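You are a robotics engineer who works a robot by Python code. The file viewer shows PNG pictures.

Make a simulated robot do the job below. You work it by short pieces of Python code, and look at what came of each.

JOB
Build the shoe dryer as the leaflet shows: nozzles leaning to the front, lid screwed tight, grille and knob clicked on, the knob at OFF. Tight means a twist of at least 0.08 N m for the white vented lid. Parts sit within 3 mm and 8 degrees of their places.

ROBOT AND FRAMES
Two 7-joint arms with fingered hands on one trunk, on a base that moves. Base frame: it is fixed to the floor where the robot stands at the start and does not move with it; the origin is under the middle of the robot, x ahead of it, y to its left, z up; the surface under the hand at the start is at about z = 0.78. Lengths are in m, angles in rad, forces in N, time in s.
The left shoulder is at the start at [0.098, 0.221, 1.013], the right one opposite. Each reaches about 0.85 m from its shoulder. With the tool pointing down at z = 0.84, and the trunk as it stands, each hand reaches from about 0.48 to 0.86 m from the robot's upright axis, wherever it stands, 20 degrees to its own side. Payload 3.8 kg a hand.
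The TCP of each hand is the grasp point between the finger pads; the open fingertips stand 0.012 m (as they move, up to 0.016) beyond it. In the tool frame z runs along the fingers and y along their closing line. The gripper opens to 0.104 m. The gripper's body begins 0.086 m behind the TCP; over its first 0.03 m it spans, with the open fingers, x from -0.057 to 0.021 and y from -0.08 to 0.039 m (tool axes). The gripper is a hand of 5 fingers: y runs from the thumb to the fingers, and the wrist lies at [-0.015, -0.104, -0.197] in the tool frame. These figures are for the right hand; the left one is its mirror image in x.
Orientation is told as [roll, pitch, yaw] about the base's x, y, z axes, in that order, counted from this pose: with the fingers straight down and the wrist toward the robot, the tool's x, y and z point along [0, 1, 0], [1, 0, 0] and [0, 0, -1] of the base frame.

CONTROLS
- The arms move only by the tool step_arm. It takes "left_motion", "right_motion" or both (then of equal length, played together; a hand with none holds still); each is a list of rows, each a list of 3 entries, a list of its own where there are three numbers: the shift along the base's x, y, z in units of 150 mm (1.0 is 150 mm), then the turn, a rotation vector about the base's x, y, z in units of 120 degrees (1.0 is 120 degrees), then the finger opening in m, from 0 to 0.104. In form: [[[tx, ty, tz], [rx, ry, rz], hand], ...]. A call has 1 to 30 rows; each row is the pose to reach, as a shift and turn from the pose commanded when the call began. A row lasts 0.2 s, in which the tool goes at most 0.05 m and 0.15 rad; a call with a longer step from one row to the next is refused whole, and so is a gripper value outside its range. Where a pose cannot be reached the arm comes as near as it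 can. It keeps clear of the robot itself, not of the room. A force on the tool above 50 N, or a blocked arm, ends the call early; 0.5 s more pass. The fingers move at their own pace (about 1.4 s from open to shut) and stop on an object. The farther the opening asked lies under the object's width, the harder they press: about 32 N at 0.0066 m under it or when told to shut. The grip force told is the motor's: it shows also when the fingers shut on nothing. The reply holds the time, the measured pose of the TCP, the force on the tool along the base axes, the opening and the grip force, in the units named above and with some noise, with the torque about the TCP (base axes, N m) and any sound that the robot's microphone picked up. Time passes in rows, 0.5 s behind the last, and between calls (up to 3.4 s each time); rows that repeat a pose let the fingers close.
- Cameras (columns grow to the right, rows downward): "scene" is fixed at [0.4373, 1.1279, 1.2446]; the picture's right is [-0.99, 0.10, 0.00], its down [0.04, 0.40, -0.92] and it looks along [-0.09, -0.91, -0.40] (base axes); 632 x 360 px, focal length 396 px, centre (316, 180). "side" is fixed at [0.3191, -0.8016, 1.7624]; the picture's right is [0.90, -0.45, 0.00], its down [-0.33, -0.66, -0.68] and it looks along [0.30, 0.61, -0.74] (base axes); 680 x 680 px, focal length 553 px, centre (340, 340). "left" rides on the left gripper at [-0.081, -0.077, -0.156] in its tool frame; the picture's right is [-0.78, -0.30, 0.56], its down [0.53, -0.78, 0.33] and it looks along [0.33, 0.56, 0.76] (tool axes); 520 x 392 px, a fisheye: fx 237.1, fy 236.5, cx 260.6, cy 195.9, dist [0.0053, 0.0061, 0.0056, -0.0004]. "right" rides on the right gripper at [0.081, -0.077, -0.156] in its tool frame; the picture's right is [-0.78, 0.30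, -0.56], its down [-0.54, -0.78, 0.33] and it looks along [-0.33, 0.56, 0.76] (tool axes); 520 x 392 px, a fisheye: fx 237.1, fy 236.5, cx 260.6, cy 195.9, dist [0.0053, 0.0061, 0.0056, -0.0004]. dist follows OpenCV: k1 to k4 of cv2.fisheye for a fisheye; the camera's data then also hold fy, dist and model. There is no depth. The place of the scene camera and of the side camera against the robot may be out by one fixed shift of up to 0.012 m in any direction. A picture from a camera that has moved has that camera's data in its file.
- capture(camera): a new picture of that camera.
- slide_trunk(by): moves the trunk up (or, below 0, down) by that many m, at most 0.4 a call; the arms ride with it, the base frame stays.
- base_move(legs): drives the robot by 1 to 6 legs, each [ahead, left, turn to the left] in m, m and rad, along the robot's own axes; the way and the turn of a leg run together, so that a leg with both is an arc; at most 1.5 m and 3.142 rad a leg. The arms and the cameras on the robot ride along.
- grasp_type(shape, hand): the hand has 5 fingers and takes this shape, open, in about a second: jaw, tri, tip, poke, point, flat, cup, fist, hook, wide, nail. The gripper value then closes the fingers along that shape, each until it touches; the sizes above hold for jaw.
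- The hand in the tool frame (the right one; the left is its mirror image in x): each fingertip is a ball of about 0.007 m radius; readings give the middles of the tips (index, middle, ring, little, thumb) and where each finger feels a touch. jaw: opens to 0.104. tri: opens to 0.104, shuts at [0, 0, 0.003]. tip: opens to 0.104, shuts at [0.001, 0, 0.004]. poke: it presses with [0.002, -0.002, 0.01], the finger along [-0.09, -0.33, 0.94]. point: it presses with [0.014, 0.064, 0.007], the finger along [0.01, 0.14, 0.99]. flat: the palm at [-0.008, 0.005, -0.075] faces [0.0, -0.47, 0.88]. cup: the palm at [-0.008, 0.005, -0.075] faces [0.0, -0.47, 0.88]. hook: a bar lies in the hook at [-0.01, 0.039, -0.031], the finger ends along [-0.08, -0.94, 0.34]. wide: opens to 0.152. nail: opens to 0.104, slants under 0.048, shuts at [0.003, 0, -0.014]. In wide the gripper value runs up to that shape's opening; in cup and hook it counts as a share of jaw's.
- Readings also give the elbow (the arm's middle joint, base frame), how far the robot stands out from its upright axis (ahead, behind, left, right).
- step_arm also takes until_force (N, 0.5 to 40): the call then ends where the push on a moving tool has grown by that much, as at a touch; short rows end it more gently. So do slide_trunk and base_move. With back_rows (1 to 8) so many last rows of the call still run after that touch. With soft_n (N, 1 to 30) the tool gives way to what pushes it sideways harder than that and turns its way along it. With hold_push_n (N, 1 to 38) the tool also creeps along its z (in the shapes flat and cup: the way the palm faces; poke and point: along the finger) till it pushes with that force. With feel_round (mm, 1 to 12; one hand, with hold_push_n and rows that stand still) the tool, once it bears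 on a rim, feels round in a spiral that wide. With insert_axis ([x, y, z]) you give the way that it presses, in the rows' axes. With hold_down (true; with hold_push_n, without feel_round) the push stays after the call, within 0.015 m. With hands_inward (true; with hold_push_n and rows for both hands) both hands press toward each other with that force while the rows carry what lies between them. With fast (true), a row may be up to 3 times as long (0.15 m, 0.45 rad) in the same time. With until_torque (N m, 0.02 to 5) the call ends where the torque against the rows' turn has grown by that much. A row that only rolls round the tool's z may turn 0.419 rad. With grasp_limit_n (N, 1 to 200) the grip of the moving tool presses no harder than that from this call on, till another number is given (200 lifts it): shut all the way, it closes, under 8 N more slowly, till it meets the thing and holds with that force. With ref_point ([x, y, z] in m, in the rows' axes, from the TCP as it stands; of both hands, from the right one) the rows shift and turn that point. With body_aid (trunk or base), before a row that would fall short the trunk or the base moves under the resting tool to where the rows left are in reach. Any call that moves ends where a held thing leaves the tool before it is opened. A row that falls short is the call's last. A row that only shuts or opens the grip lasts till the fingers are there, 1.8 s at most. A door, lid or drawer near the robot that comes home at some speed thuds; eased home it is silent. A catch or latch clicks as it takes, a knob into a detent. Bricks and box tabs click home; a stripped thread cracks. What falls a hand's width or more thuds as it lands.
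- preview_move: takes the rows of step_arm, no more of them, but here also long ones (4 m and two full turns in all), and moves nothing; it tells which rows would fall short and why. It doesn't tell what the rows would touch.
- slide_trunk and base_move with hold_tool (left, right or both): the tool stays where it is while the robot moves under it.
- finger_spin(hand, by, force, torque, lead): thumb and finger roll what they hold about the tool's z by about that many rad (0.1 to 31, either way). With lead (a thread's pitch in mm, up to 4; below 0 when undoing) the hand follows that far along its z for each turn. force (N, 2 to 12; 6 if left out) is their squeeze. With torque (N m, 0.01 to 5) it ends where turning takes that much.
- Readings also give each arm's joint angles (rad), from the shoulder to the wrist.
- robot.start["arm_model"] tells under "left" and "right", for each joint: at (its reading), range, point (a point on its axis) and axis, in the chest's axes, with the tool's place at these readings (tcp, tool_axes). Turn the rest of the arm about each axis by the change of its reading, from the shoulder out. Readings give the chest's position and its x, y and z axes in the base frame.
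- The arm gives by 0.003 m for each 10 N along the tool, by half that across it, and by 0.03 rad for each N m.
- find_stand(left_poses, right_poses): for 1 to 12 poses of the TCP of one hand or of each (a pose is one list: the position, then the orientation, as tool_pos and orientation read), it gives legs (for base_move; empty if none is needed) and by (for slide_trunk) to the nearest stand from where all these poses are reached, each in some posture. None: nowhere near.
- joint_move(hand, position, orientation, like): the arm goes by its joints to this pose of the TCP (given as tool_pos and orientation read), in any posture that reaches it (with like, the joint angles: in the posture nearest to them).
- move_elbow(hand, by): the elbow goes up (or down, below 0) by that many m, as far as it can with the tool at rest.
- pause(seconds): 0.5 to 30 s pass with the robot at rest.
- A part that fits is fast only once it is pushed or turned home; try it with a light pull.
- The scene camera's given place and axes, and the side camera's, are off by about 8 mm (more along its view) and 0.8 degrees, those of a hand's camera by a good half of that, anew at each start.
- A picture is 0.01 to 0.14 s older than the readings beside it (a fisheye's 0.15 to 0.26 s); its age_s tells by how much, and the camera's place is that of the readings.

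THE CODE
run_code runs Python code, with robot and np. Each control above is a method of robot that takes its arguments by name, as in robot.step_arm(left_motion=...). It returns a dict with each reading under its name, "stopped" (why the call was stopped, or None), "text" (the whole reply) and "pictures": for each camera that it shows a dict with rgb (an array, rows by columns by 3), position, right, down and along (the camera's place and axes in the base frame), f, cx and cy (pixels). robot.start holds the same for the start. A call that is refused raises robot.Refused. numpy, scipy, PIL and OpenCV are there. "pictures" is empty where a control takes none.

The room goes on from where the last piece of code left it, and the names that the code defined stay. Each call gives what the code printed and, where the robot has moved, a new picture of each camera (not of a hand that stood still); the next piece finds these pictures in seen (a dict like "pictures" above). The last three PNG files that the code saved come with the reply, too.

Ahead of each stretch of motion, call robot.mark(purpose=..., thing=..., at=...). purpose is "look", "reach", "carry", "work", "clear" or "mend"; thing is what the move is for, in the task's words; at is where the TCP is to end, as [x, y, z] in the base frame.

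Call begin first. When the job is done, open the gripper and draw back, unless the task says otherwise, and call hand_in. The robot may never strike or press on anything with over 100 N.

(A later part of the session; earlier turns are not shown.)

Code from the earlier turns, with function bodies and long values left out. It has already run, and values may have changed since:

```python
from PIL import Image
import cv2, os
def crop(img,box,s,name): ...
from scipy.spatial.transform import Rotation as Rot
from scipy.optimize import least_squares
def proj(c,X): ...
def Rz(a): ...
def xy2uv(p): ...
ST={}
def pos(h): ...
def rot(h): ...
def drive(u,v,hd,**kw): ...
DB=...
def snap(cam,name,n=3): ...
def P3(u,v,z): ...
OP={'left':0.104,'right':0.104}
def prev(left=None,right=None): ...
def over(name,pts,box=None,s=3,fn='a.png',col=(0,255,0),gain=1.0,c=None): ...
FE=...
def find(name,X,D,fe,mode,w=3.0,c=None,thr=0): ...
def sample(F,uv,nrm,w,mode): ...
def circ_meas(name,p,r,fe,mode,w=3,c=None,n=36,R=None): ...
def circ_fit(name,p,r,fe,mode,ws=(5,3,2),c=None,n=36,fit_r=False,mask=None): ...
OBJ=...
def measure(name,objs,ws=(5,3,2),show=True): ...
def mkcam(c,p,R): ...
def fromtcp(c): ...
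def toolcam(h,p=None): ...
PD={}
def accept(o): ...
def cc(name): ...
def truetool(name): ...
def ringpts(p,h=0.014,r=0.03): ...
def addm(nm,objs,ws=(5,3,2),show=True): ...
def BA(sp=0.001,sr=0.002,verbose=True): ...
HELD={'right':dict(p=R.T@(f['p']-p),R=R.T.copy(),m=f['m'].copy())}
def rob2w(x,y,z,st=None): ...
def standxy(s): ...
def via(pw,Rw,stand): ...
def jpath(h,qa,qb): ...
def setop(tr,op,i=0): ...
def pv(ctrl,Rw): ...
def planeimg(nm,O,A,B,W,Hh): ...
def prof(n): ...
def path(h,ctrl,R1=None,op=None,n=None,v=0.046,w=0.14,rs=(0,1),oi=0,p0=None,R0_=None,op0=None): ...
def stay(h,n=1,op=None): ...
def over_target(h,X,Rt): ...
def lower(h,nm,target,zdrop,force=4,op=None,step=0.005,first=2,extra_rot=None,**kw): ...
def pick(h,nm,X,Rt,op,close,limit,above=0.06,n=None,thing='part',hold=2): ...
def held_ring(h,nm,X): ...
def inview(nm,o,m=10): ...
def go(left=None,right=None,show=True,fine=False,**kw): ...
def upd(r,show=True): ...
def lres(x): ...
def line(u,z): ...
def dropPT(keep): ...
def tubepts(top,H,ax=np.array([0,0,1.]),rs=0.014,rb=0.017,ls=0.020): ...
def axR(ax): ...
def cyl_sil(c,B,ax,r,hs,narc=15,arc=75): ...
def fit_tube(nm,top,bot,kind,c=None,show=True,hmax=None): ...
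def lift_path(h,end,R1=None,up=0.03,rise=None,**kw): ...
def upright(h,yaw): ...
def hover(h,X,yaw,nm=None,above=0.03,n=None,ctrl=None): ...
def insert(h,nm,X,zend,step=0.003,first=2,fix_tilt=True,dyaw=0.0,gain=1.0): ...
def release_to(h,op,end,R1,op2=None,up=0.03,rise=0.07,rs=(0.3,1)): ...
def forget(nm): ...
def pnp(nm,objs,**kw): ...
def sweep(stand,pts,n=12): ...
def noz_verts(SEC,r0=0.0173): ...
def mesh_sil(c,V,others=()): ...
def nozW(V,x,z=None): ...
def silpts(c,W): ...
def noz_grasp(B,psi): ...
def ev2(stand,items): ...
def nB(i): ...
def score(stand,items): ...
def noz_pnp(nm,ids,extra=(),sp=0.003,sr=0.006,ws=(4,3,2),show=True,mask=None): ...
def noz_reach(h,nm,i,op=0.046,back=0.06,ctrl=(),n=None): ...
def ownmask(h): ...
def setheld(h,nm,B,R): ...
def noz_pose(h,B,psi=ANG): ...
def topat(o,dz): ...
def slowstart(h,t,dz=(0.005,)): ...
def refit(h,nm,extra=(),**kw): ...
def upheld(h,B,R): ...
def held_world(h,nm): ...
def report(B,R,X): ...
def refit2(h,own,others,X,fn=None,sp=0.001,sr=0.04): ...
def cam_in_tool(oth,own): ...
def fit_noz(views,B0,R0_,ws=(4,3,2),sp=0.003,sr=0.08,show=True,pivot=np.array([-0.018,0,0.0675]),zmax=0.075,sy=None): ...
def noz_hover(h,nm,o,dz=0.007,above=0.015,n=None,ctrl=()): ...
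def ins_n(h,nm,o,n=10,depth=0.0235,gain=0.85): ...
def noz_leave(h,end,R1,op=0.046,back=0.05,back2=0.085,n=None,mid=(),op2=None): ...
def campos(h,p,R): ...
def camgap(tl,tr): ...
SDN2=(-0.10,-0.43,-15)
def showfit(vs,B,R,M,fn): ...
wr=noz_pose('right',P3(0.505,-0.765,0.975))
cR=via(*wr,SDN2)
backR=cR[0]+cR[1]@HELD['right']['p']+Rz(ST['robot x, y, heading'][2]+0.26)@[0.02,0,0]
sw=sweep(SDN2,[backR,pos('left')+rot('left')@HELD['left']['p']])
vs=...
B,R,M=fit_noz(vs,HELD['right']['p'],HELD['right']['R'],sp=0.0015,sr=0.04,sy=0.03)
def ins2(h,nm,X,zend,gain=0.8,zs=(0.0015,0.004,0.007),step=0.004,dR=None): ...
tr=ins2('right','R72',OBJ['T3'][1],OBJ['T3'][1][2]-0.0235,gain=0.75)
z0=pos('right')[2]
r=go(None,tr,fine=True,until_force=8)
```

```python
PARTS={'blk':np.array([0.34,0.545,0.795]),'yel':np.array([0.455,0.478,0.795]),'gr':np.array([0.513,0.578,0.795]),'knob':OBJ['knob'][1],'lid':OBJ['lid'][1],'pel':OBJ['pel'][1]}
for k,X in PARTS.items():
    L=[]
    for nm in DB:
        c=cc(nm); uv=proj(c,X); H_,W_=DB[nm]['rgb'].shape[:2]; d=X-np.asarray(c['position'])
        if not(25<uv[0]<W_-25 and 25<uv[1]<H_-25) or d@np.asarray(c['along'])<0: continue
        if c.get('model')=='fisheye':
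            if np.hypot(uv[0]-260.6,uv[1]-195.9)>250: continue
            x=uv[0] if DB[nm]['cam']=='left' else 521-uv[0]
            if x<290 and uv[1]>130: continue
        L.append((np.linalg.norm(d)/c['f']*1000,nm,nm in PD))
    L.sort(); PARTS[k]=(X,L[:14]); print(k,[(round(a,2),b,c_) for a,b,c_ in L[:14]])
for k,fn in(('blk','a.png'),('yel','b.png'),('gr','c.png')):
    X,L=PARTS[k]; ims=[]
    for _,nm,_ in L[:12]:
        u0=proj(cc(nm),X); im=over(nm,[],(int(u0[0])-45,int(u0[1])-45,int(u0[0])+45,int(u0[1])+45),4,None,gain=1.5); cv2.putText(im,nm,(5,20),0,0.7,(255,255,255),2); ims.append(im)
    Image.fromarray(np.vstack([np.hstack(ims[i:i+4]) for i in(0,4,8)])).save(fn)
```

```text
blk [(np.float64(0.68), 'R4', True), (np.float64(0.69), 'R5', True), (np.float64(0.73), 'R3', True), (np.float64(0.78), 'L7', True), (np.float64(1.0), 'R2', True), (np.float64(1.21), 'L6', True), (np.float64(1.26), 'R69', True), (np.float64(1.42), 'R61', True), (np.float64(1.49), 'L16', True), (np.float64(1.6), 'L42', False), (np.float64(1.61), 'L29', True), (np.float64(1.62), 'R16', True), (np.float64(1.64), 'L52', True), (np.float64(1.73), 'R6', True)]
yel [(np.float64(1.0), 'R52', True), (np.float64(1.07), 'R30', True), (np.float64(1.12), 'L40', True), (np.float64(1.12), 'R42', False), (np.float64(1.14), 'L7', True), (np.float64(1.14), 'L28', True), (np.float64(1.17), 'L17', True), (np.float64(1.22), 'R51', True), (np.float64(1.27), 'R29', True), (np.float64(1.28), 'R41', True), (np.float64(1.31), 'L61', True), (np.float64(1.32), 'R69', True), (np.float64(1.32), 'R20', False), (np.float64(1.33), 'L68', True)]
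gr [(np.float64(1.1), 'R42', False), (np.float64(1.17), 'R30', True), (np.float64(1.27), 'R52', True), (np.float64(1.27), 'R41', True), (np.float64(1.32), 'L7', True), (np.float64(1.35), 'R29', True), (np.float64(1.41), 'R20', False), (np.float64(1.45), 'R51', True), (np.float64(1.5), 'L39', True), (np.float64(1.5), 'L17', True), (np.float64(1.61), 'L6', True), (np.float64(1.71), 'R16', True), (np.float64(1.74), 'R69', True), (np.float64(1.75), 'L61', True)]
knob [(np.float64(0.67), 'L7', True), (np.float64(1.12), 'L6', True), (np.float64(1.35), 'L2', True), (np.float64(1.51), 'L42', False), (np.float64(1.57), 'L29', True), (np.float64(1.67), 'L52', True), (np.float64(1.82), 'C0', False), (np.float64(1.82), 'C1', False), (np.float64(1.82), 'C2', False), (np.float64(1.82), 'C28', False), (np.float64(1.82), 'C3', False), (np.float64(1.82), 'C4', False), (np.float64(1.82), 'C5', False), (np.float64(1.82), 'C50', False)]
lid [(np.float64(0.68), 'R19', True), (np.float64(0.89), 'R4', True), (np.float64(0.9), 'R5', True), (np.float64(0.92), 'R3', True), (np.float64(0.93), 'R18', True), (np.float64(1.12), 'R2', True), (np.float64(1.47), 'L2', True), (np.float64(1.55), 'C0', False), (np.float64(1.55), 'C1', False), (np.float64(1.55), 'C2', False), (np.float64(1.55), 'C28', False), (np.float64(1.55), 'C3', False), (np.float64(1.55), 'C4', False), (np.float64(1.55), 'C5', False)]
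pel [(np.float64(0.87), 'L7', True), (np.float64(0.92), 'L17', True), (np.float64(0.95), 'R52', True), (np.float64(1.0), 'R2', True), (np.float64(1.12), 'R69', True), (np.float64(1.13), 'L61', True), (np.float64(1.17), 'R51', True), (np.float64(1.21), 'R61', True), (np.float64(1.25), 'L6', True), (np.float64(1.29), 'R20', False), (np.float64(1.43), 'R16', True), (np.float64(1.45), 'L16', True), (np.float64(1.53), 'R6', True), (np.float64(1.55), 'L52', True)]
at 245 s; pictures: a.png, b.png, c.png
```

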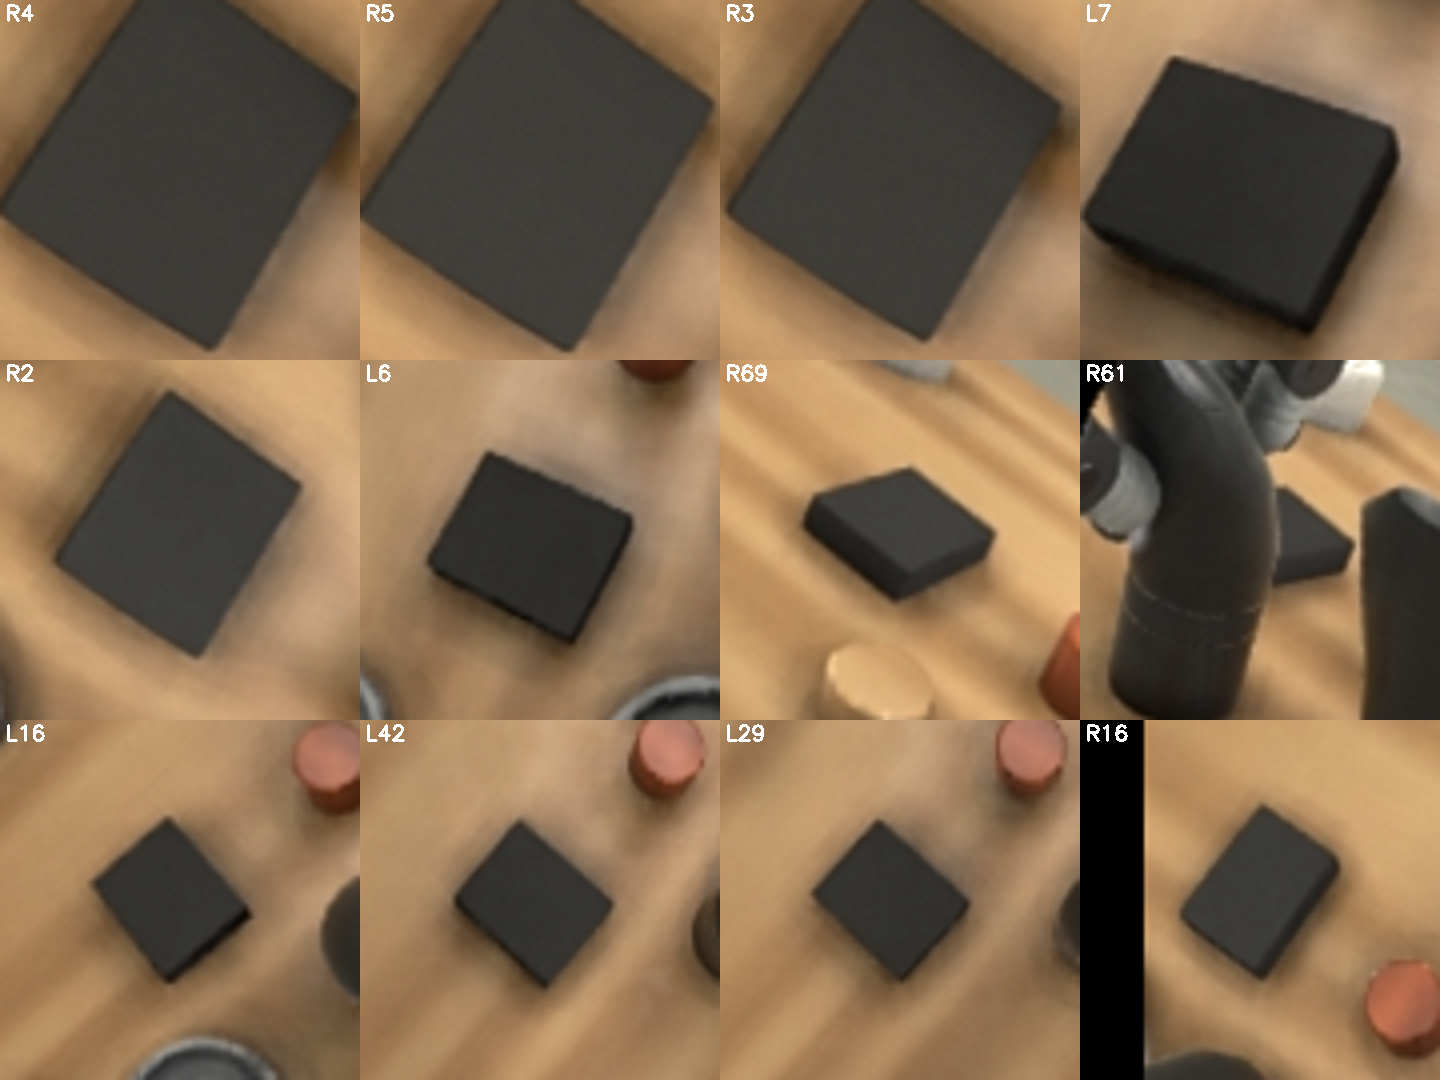

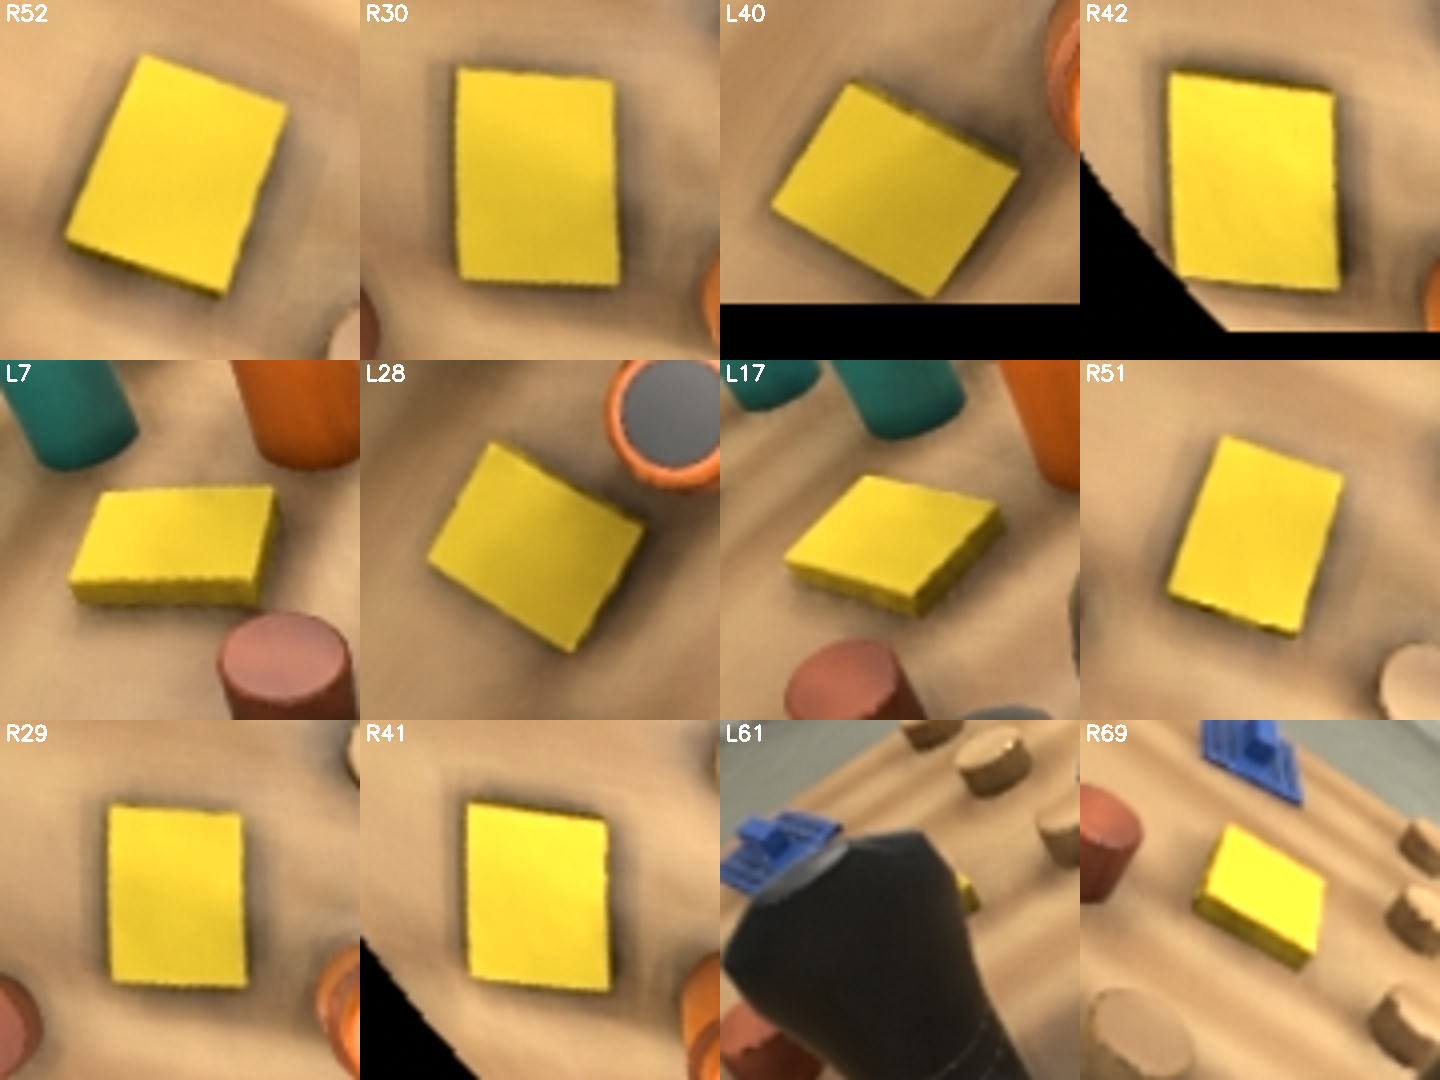

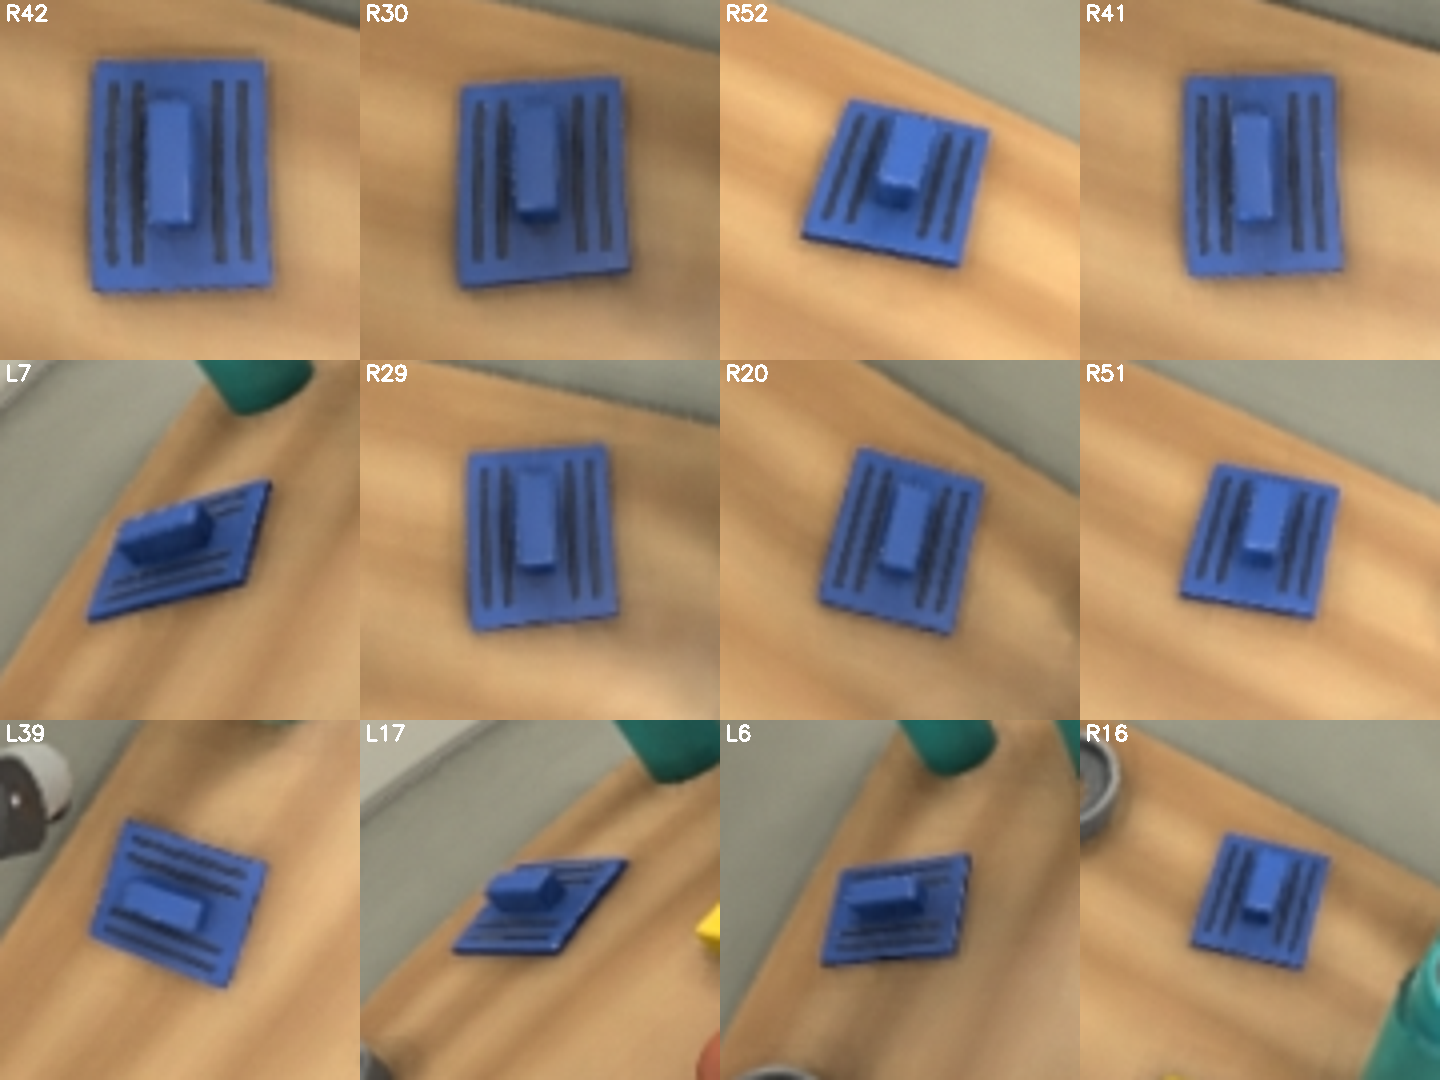

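```python
def box_edges(c,C,R,hs,n=8,which='sil'):
    """points (in box units) on the silhouette edges of a box with centre C, axes R, half sizes hs"""
    q=R.T@(np.asarray(c['position'])-C); out=[]
    for i in range(3):
        j,k=(i+1)%3,(i+2)%3
        for sj in(-1,1):
            for sk in(-1,1):
                fj=sj*q[j]>hs[j]; fk=sk*q[k]>hs[k]
                if (which=='sil' and fj!=fk) or (which=='top' and ((j==2 and sj==1) or (k==2 and sk==1))):
                    m=n if hs[i]>0.008 else 2
                    for t in np.linspace(-0.8,0.8,m) if m>2 else (-0.3,0.3):
                        a=np.zeros(3); a[i]=t; a[j]=sj; a[k]=sk; d=np.zeros(3); d[i]=1; out.append(np.r_[a,d])
    out=np.array(out); A=out[:,:3]; X=C+(A*hs)@R.T; uv=proj(c,X); t=proj(c,X+0.0005*out[:,3:]@R.T)-uv
    nr=np.stack([t[:,1],-t[:,0]],-1); nr/=np.linalg.norm(nr,axis=1,keepdims=True); nr*=np.sign(np.sum(nr*(uv-proj(c,C)),1))[:,None]
    return A,uv,nr
FE['ylw']=lambda I:np.sqrt(np.maximum(I[...,2],0))/np.sqrt(np.maximum(I[...,0],1))*20
FE['blu']=lambda I:(I[...,0]-I[...,2])/np.maximum(I.sum(-1),1)*100
def fit_box(names,x0,fe,mode,ws=(5,3,2,1.5),free=range(7),fn=None,sv=0.4):
    """x=[x,y,yaw of short axis,a,b,z0,z1]"""
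    x=np.array(x0,float); free=list(free); Fs=[FE[fe](DB[n]['rgb']) for n in names]; cs=[cc(n) for n in names]; nv=len(names); sh=np.zeros((nv,2))
    def geo(x): return np.r_[x[:2],(x[5]+x[6])/2],Rz(x[2]),np.r_[x[3],x[4],(x[6]-x[5])/2]
    for w in ws:
        D=[]
        for k,(c,F) in enumerate(zip(cs,Fs)):
            A,uv,nr=box_edges(c,*geo(x)); uv=uv+sh[k]; d,st=sample(F,uv,nr,w,mode); ok=st>0.3*np.percentile(st,70); D.append((A[ok],(uv+d[:,None]*nr)[ok],nr[ok]))
        def f(y):
            z=x.copy(); z[free]=y[:len(free)]; C,R,hs=geo(z); S=y[len(free):-1].reshape(nv,2)*1000
            return np.concatenate([(np.sum((proj(c,C+(d[0]*hs)@R.T)+S[k]-d[1])*d[2],1)+y[-1]*1000)/0.6 for k,(c,d) in enumerate(zip(cs,D))]+[S.ravel()/sv,[y[-1]*1000/0.3]])
        s=least_squares(f,np.r_[x[free],sh.ravel()/1000,0],x_scale=0.001,loss='soft_l1',f_scale=0.5); x[free]=s.x[:len(free)]; sh=s.x[len(free):-1].reshape(nv,2)*1000
    print('xy',np.round(x[:2],4),'yaw %.1f'%np.degrees(x[2]),'size',np.round(x[3:5]*2000,1),'z',np.round(x[5:],4),'bias %.2f'%(s.x[-1]*1000),'med %.2f'%np.median(np.abs(s.fun[:-2*nv-1])*0.6),'shift',dict(zip(names,np.round(sh,1).tolist())))
    if fn:
        ims=[]
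        for nm,c,d in list(zip(names,cs,D))[:8]:
            u0=proj(c,geo(x)[0]); ims.append(over(nm,[box_edges(c,*geo(x))[1],d[1]],(int(u0[0])-45,int(u0[1])-45,int(u0[0])+45,int(u0[1])+45),4,None,gain=1.5))
        ims+=[ims[0]*0]*(8-len(ims)); Image.fromarray(np.vstack([np.hstack(ims[:4]),np.hstack(ims[4:])])).save(fn)
    return x
BX={}
BX['blk']=fit_box(['R3','L7','R2','L6','R69','L16','L29','R16','L52','L62','L69','C70'],[0.34,0.545,np.radians(-49),0.02,0.024,0.79,0.80],'sl','up',fn='a.png')
BX['yel']=fit_box(['R52','R30','L40','L7','L28','L17','R69','R51','R29','L62','L69','C70'],[0.455,0.478,np.radians(-42),0.02,0.024,0.79,0.797],'ylw','up',fn='b.png')
BX['gr']=fit_box(['R30','R52','R41','L7','R29','L39','L17','L6','R51','L62','L69','C70'],[0.513,0.578,np.radians(-28),0.025,0.029,0.79,0.793],'blu','up',fn='c.png')
```

```text
xy [0.3402 0.549 ] yaw -49.4 size [39.8 49.8] z [0.7921 0.8021] bias -0.11 med 0.11 shift {'R3': [-0.3, -0.0], 'L7': [0.1, 0.2], 'R2': [-0.1, -0.0], 'L6': [0.1, -0.0], 'R69': [0.1, -0.0], 'L16': [0.1, -0.1], 'L29': [-0.0, -0.0], 'R16': [0.0, 0.1], 'L52': [-0.1, -0.2], 'L62': [0.1, -0.1], 'L69': [0.1, -0.4], 'C70': [-0.1, 0.2]}
xy [0.4544 0.4796] yaw -40.2 size [39.7 49.8] z [0.7987 0.8003] bias 1.18 med 0.17 shift {'R52': [0.2, 0.1], 'R30': [0.1, 0.1], 'L40': [0.0, 0.1], 'L7': [-0.6, 2.9], 'L28': [0.2, 0.2], 'L17': [-1.6, 0.5], 'R69': [0.1, -0.9], 'R51': [0.1, 0.0], 'R29': [-0.0, 0.2], 'L62': [0.0, 0.1], 'L69': [-0.3, -0.0], 'C70': [-0.2, 0.2]}
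xy [0.5137 0.581 ] yaw -28.5 size [48.  57.7] z [0.7919 0.7946] bias -0.33 med 0.13 shift {'R30': [0.2, 0.4], 'R52': [-0.0, -0.0], 'R41': [0.3, -0.0], 'L7': [-0.0, 0.3], 'R29': [0.2, 0.2], 'L39': [-0.5, 0.6], 'L17': [-0.1, -0.0], 'L6': [0.1, 0.2], 'R51': [-0.1, -0.0], 'L62': [-0.1, -0.0], 'L69': [-0.2, -0.1], 'C70': [0.0, 0.1]}
at 245 s; pictures: a.png, b.png, c.png
```

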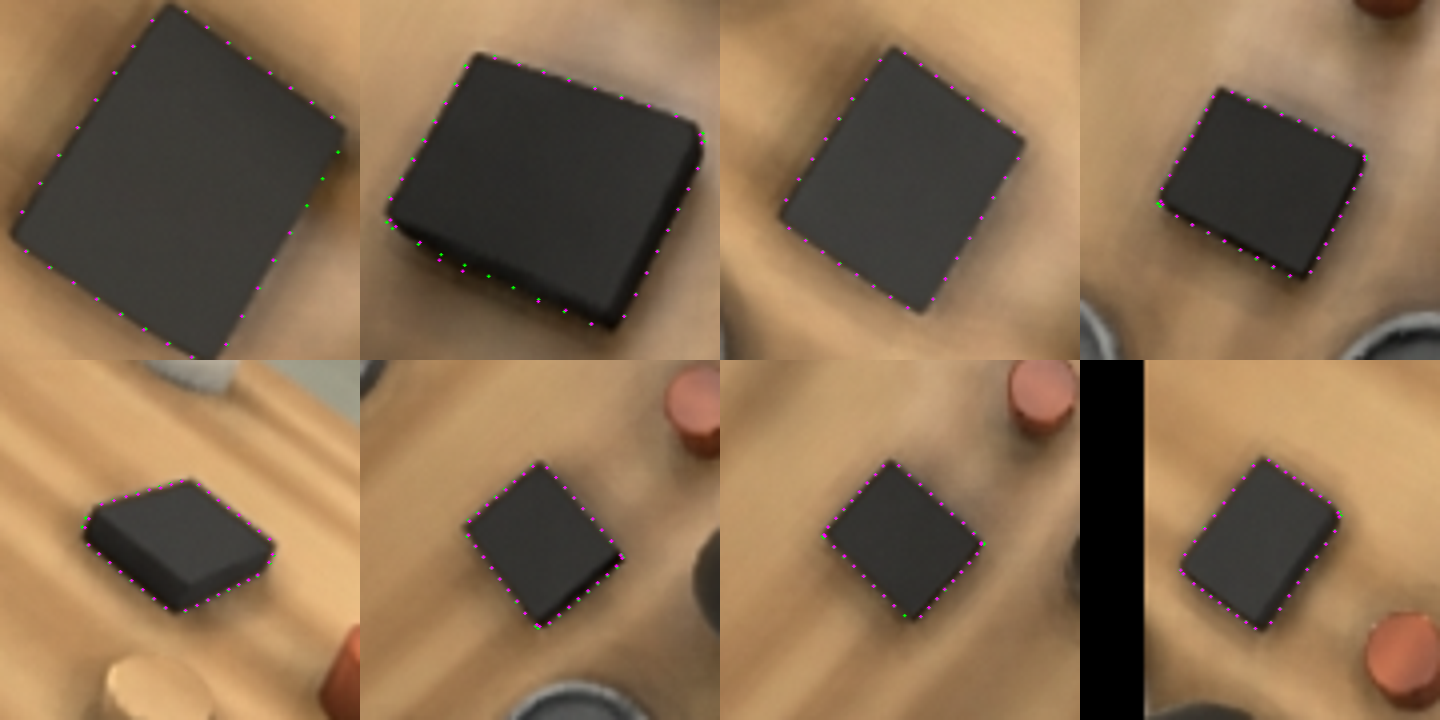

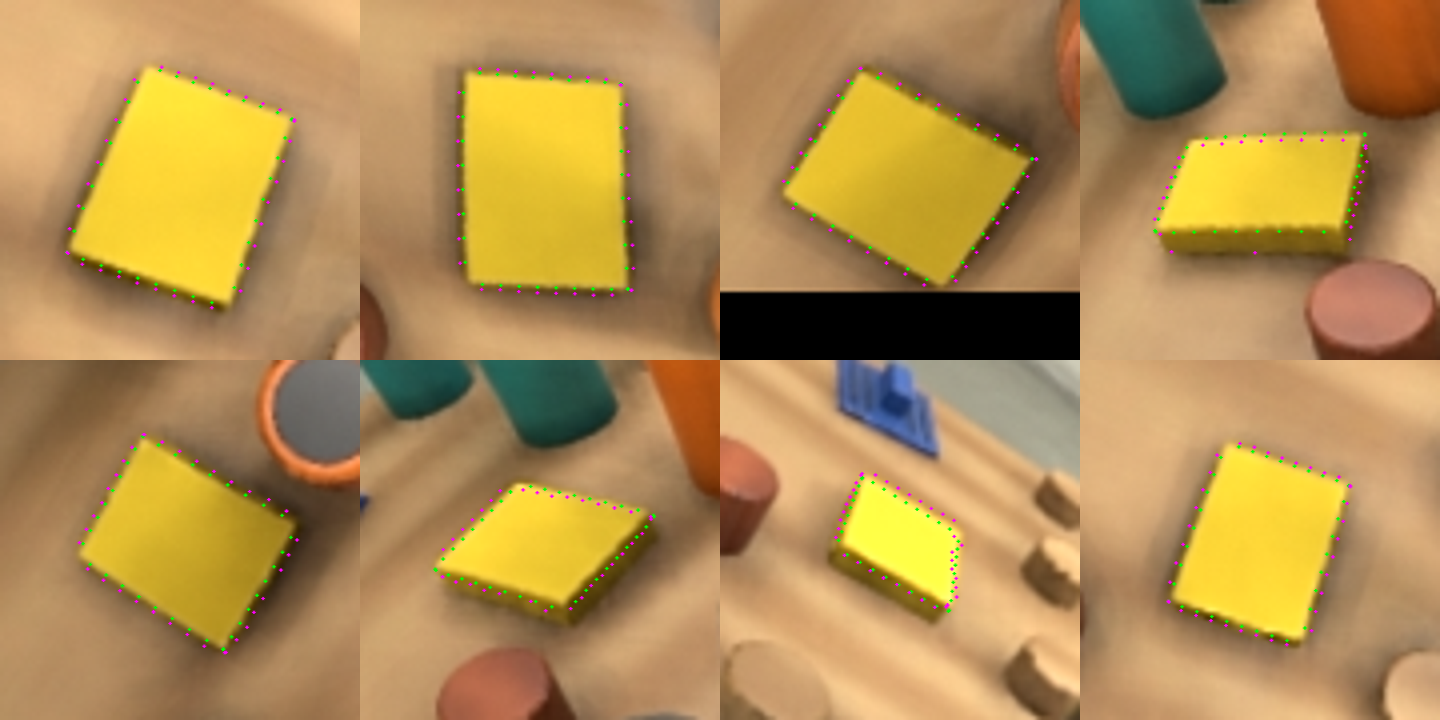

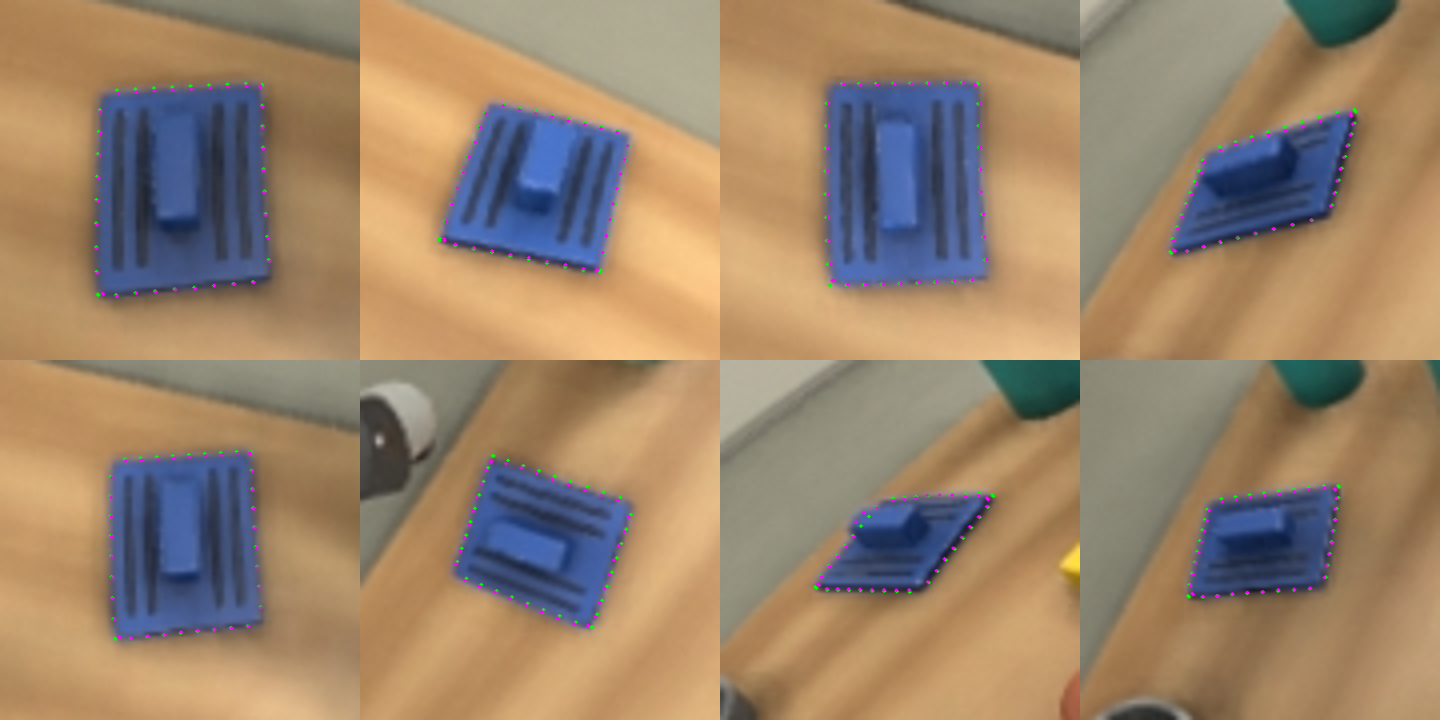

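```python
FE['ylw']=lambda I:I[...,2]/np.maximum(I[...,1],1)*40
BX['yel']=fit_box(['R52','R30','L40','L7','L28','L17','R69','R51','R29','L62','L69','C70'],[0.4544,0.4796,np.radians(-40.2),0.02,0.025,0.792,0.800],'ylw','up',ws=(3,2,1.5))
def best_views(X,n=12,cams=('left','right')):
    L=[]
    for nm in DB:
        if DB[nm]['cam'] not in cams: continue
        c=cc(nm); uv=proj(c,X); H_,W_=DB[nm]['rgb'].shape[:2]; d=X-np.asarray(c['position'])
        if not(25<uv[0]<W_-25 and 25<uv[1]<H_-25) or d@np.asarray(c['along'])<0: continue
        if c.get('model')=='fisheye':
            if np.hypot(uv[0]-260.6,uv[1]-195.9)>250: continue
            x=uv[0] if DB[nm]['cam']=='left' else 521-uv[0]
            if x<270 and uv[1]>130: continue
        L.append((np.linalg.norm(d)/c['f']*1000,nm))
    L.sort(); print([(round(float(a),2),b,b in PD) for a,b in L[:n]]); return [b for a,b in L[:n]]
def sheet(names,X,half,s,fn,pts=None,gain=1.3,cols=4):
    ims=[]
    for nm in names:
        u0=proj(cc(nm),X); im=over(nm,[] if pts is None else (pts(nm) if callable(pts) else pts),(int(u0[0])-half,int(u0[1])-half,int(u0[0])+half,int(u0[1])+half),s,None,gain=gain); cv2.putText(im,nm,(5,20),0,0.7,(255,0,0),2); ims.append(im)
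    ims+=[ims[0]*0]*(-len(ims)%cols); Image.fromarray(np.vstack([np.hstack(ims[i:i+cols]) for i in range(0,len(ims),cols)])).save(fn)
Xf=np.array([0.70,-0.402,0.845]); VF=best_views(Xf); sheet(VF,Xf,50,4,'a.png')
Xs=np.array([0.764,-0.58,0.84]); VS=best_views(Xs); sheet(VS,Xs,15,12,'b.png')
Xc=OBJ['cup'][1]; VC=best_views(Xc); sheet(VC,Xc,36,5,'c.png')
```

```text
xy [0.4545 0.4797] yaw -40.2 size [40.6 50.2] z [0.794  0.8018] bias 0.45 med 0.34 shift {'R52': [0.3, -0.0], 'R30': [0.1, 0.2], 'L40': [0.1, 0.3], 'L7': [-0.2, 1.5], 'L28': [0.2, 0.3], 'L17': [-0.2, 0.4], 'R69': [0.1, 0.0], 'R51': [0.1, -0.0], 'R29': [0.0, 0.3], 'L62': [-0.1, -0.1], 'L69': [-0.4, -0.4], 'C70': [-0.4, -0.0]}
[(0.67, 'L12', True), (0.77, 'L11', True), (0.8, 'R22', True), (0.85, 'R21', True), (0.91, 'L10', True), (1.05, 'L47', True), (1.06, 'R35', True), (1.07, 'R34', True), (1.15, 'L37', True), (1.16, 'L46', True), (1.17, 'L26', True), (1.18, 'R33', True)]
[(0.88, 'L24', True), (0.93, 'R13', True), (1.14, 'L37', True), (1.15, 'R45', True), (1.23, 'L36', True), (1.26, 'R44', True), (1.27, 'R35', True), (1.28, 'R34', True), (1.32, 'R26', True), (1.34, 'R66', True), (1.34, 'R15', True), (1.37, 'R33', True)]
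[(0.64, 'L25', True), (0.67, 'R14', True), (0.69, 'L12', True), (0.78, 'L24', True), (0.78, 'L11', True), (0.83, 'R13', True), (0.83, 'R22', True), (0.88, 'R21', True), (0.92, 'L10', True), (1.05, 'L37', True), (1.06, 'L47', True), (1.06, 'R45', True)]
at 245 s; pictures: a.png, b.png, c.png
```

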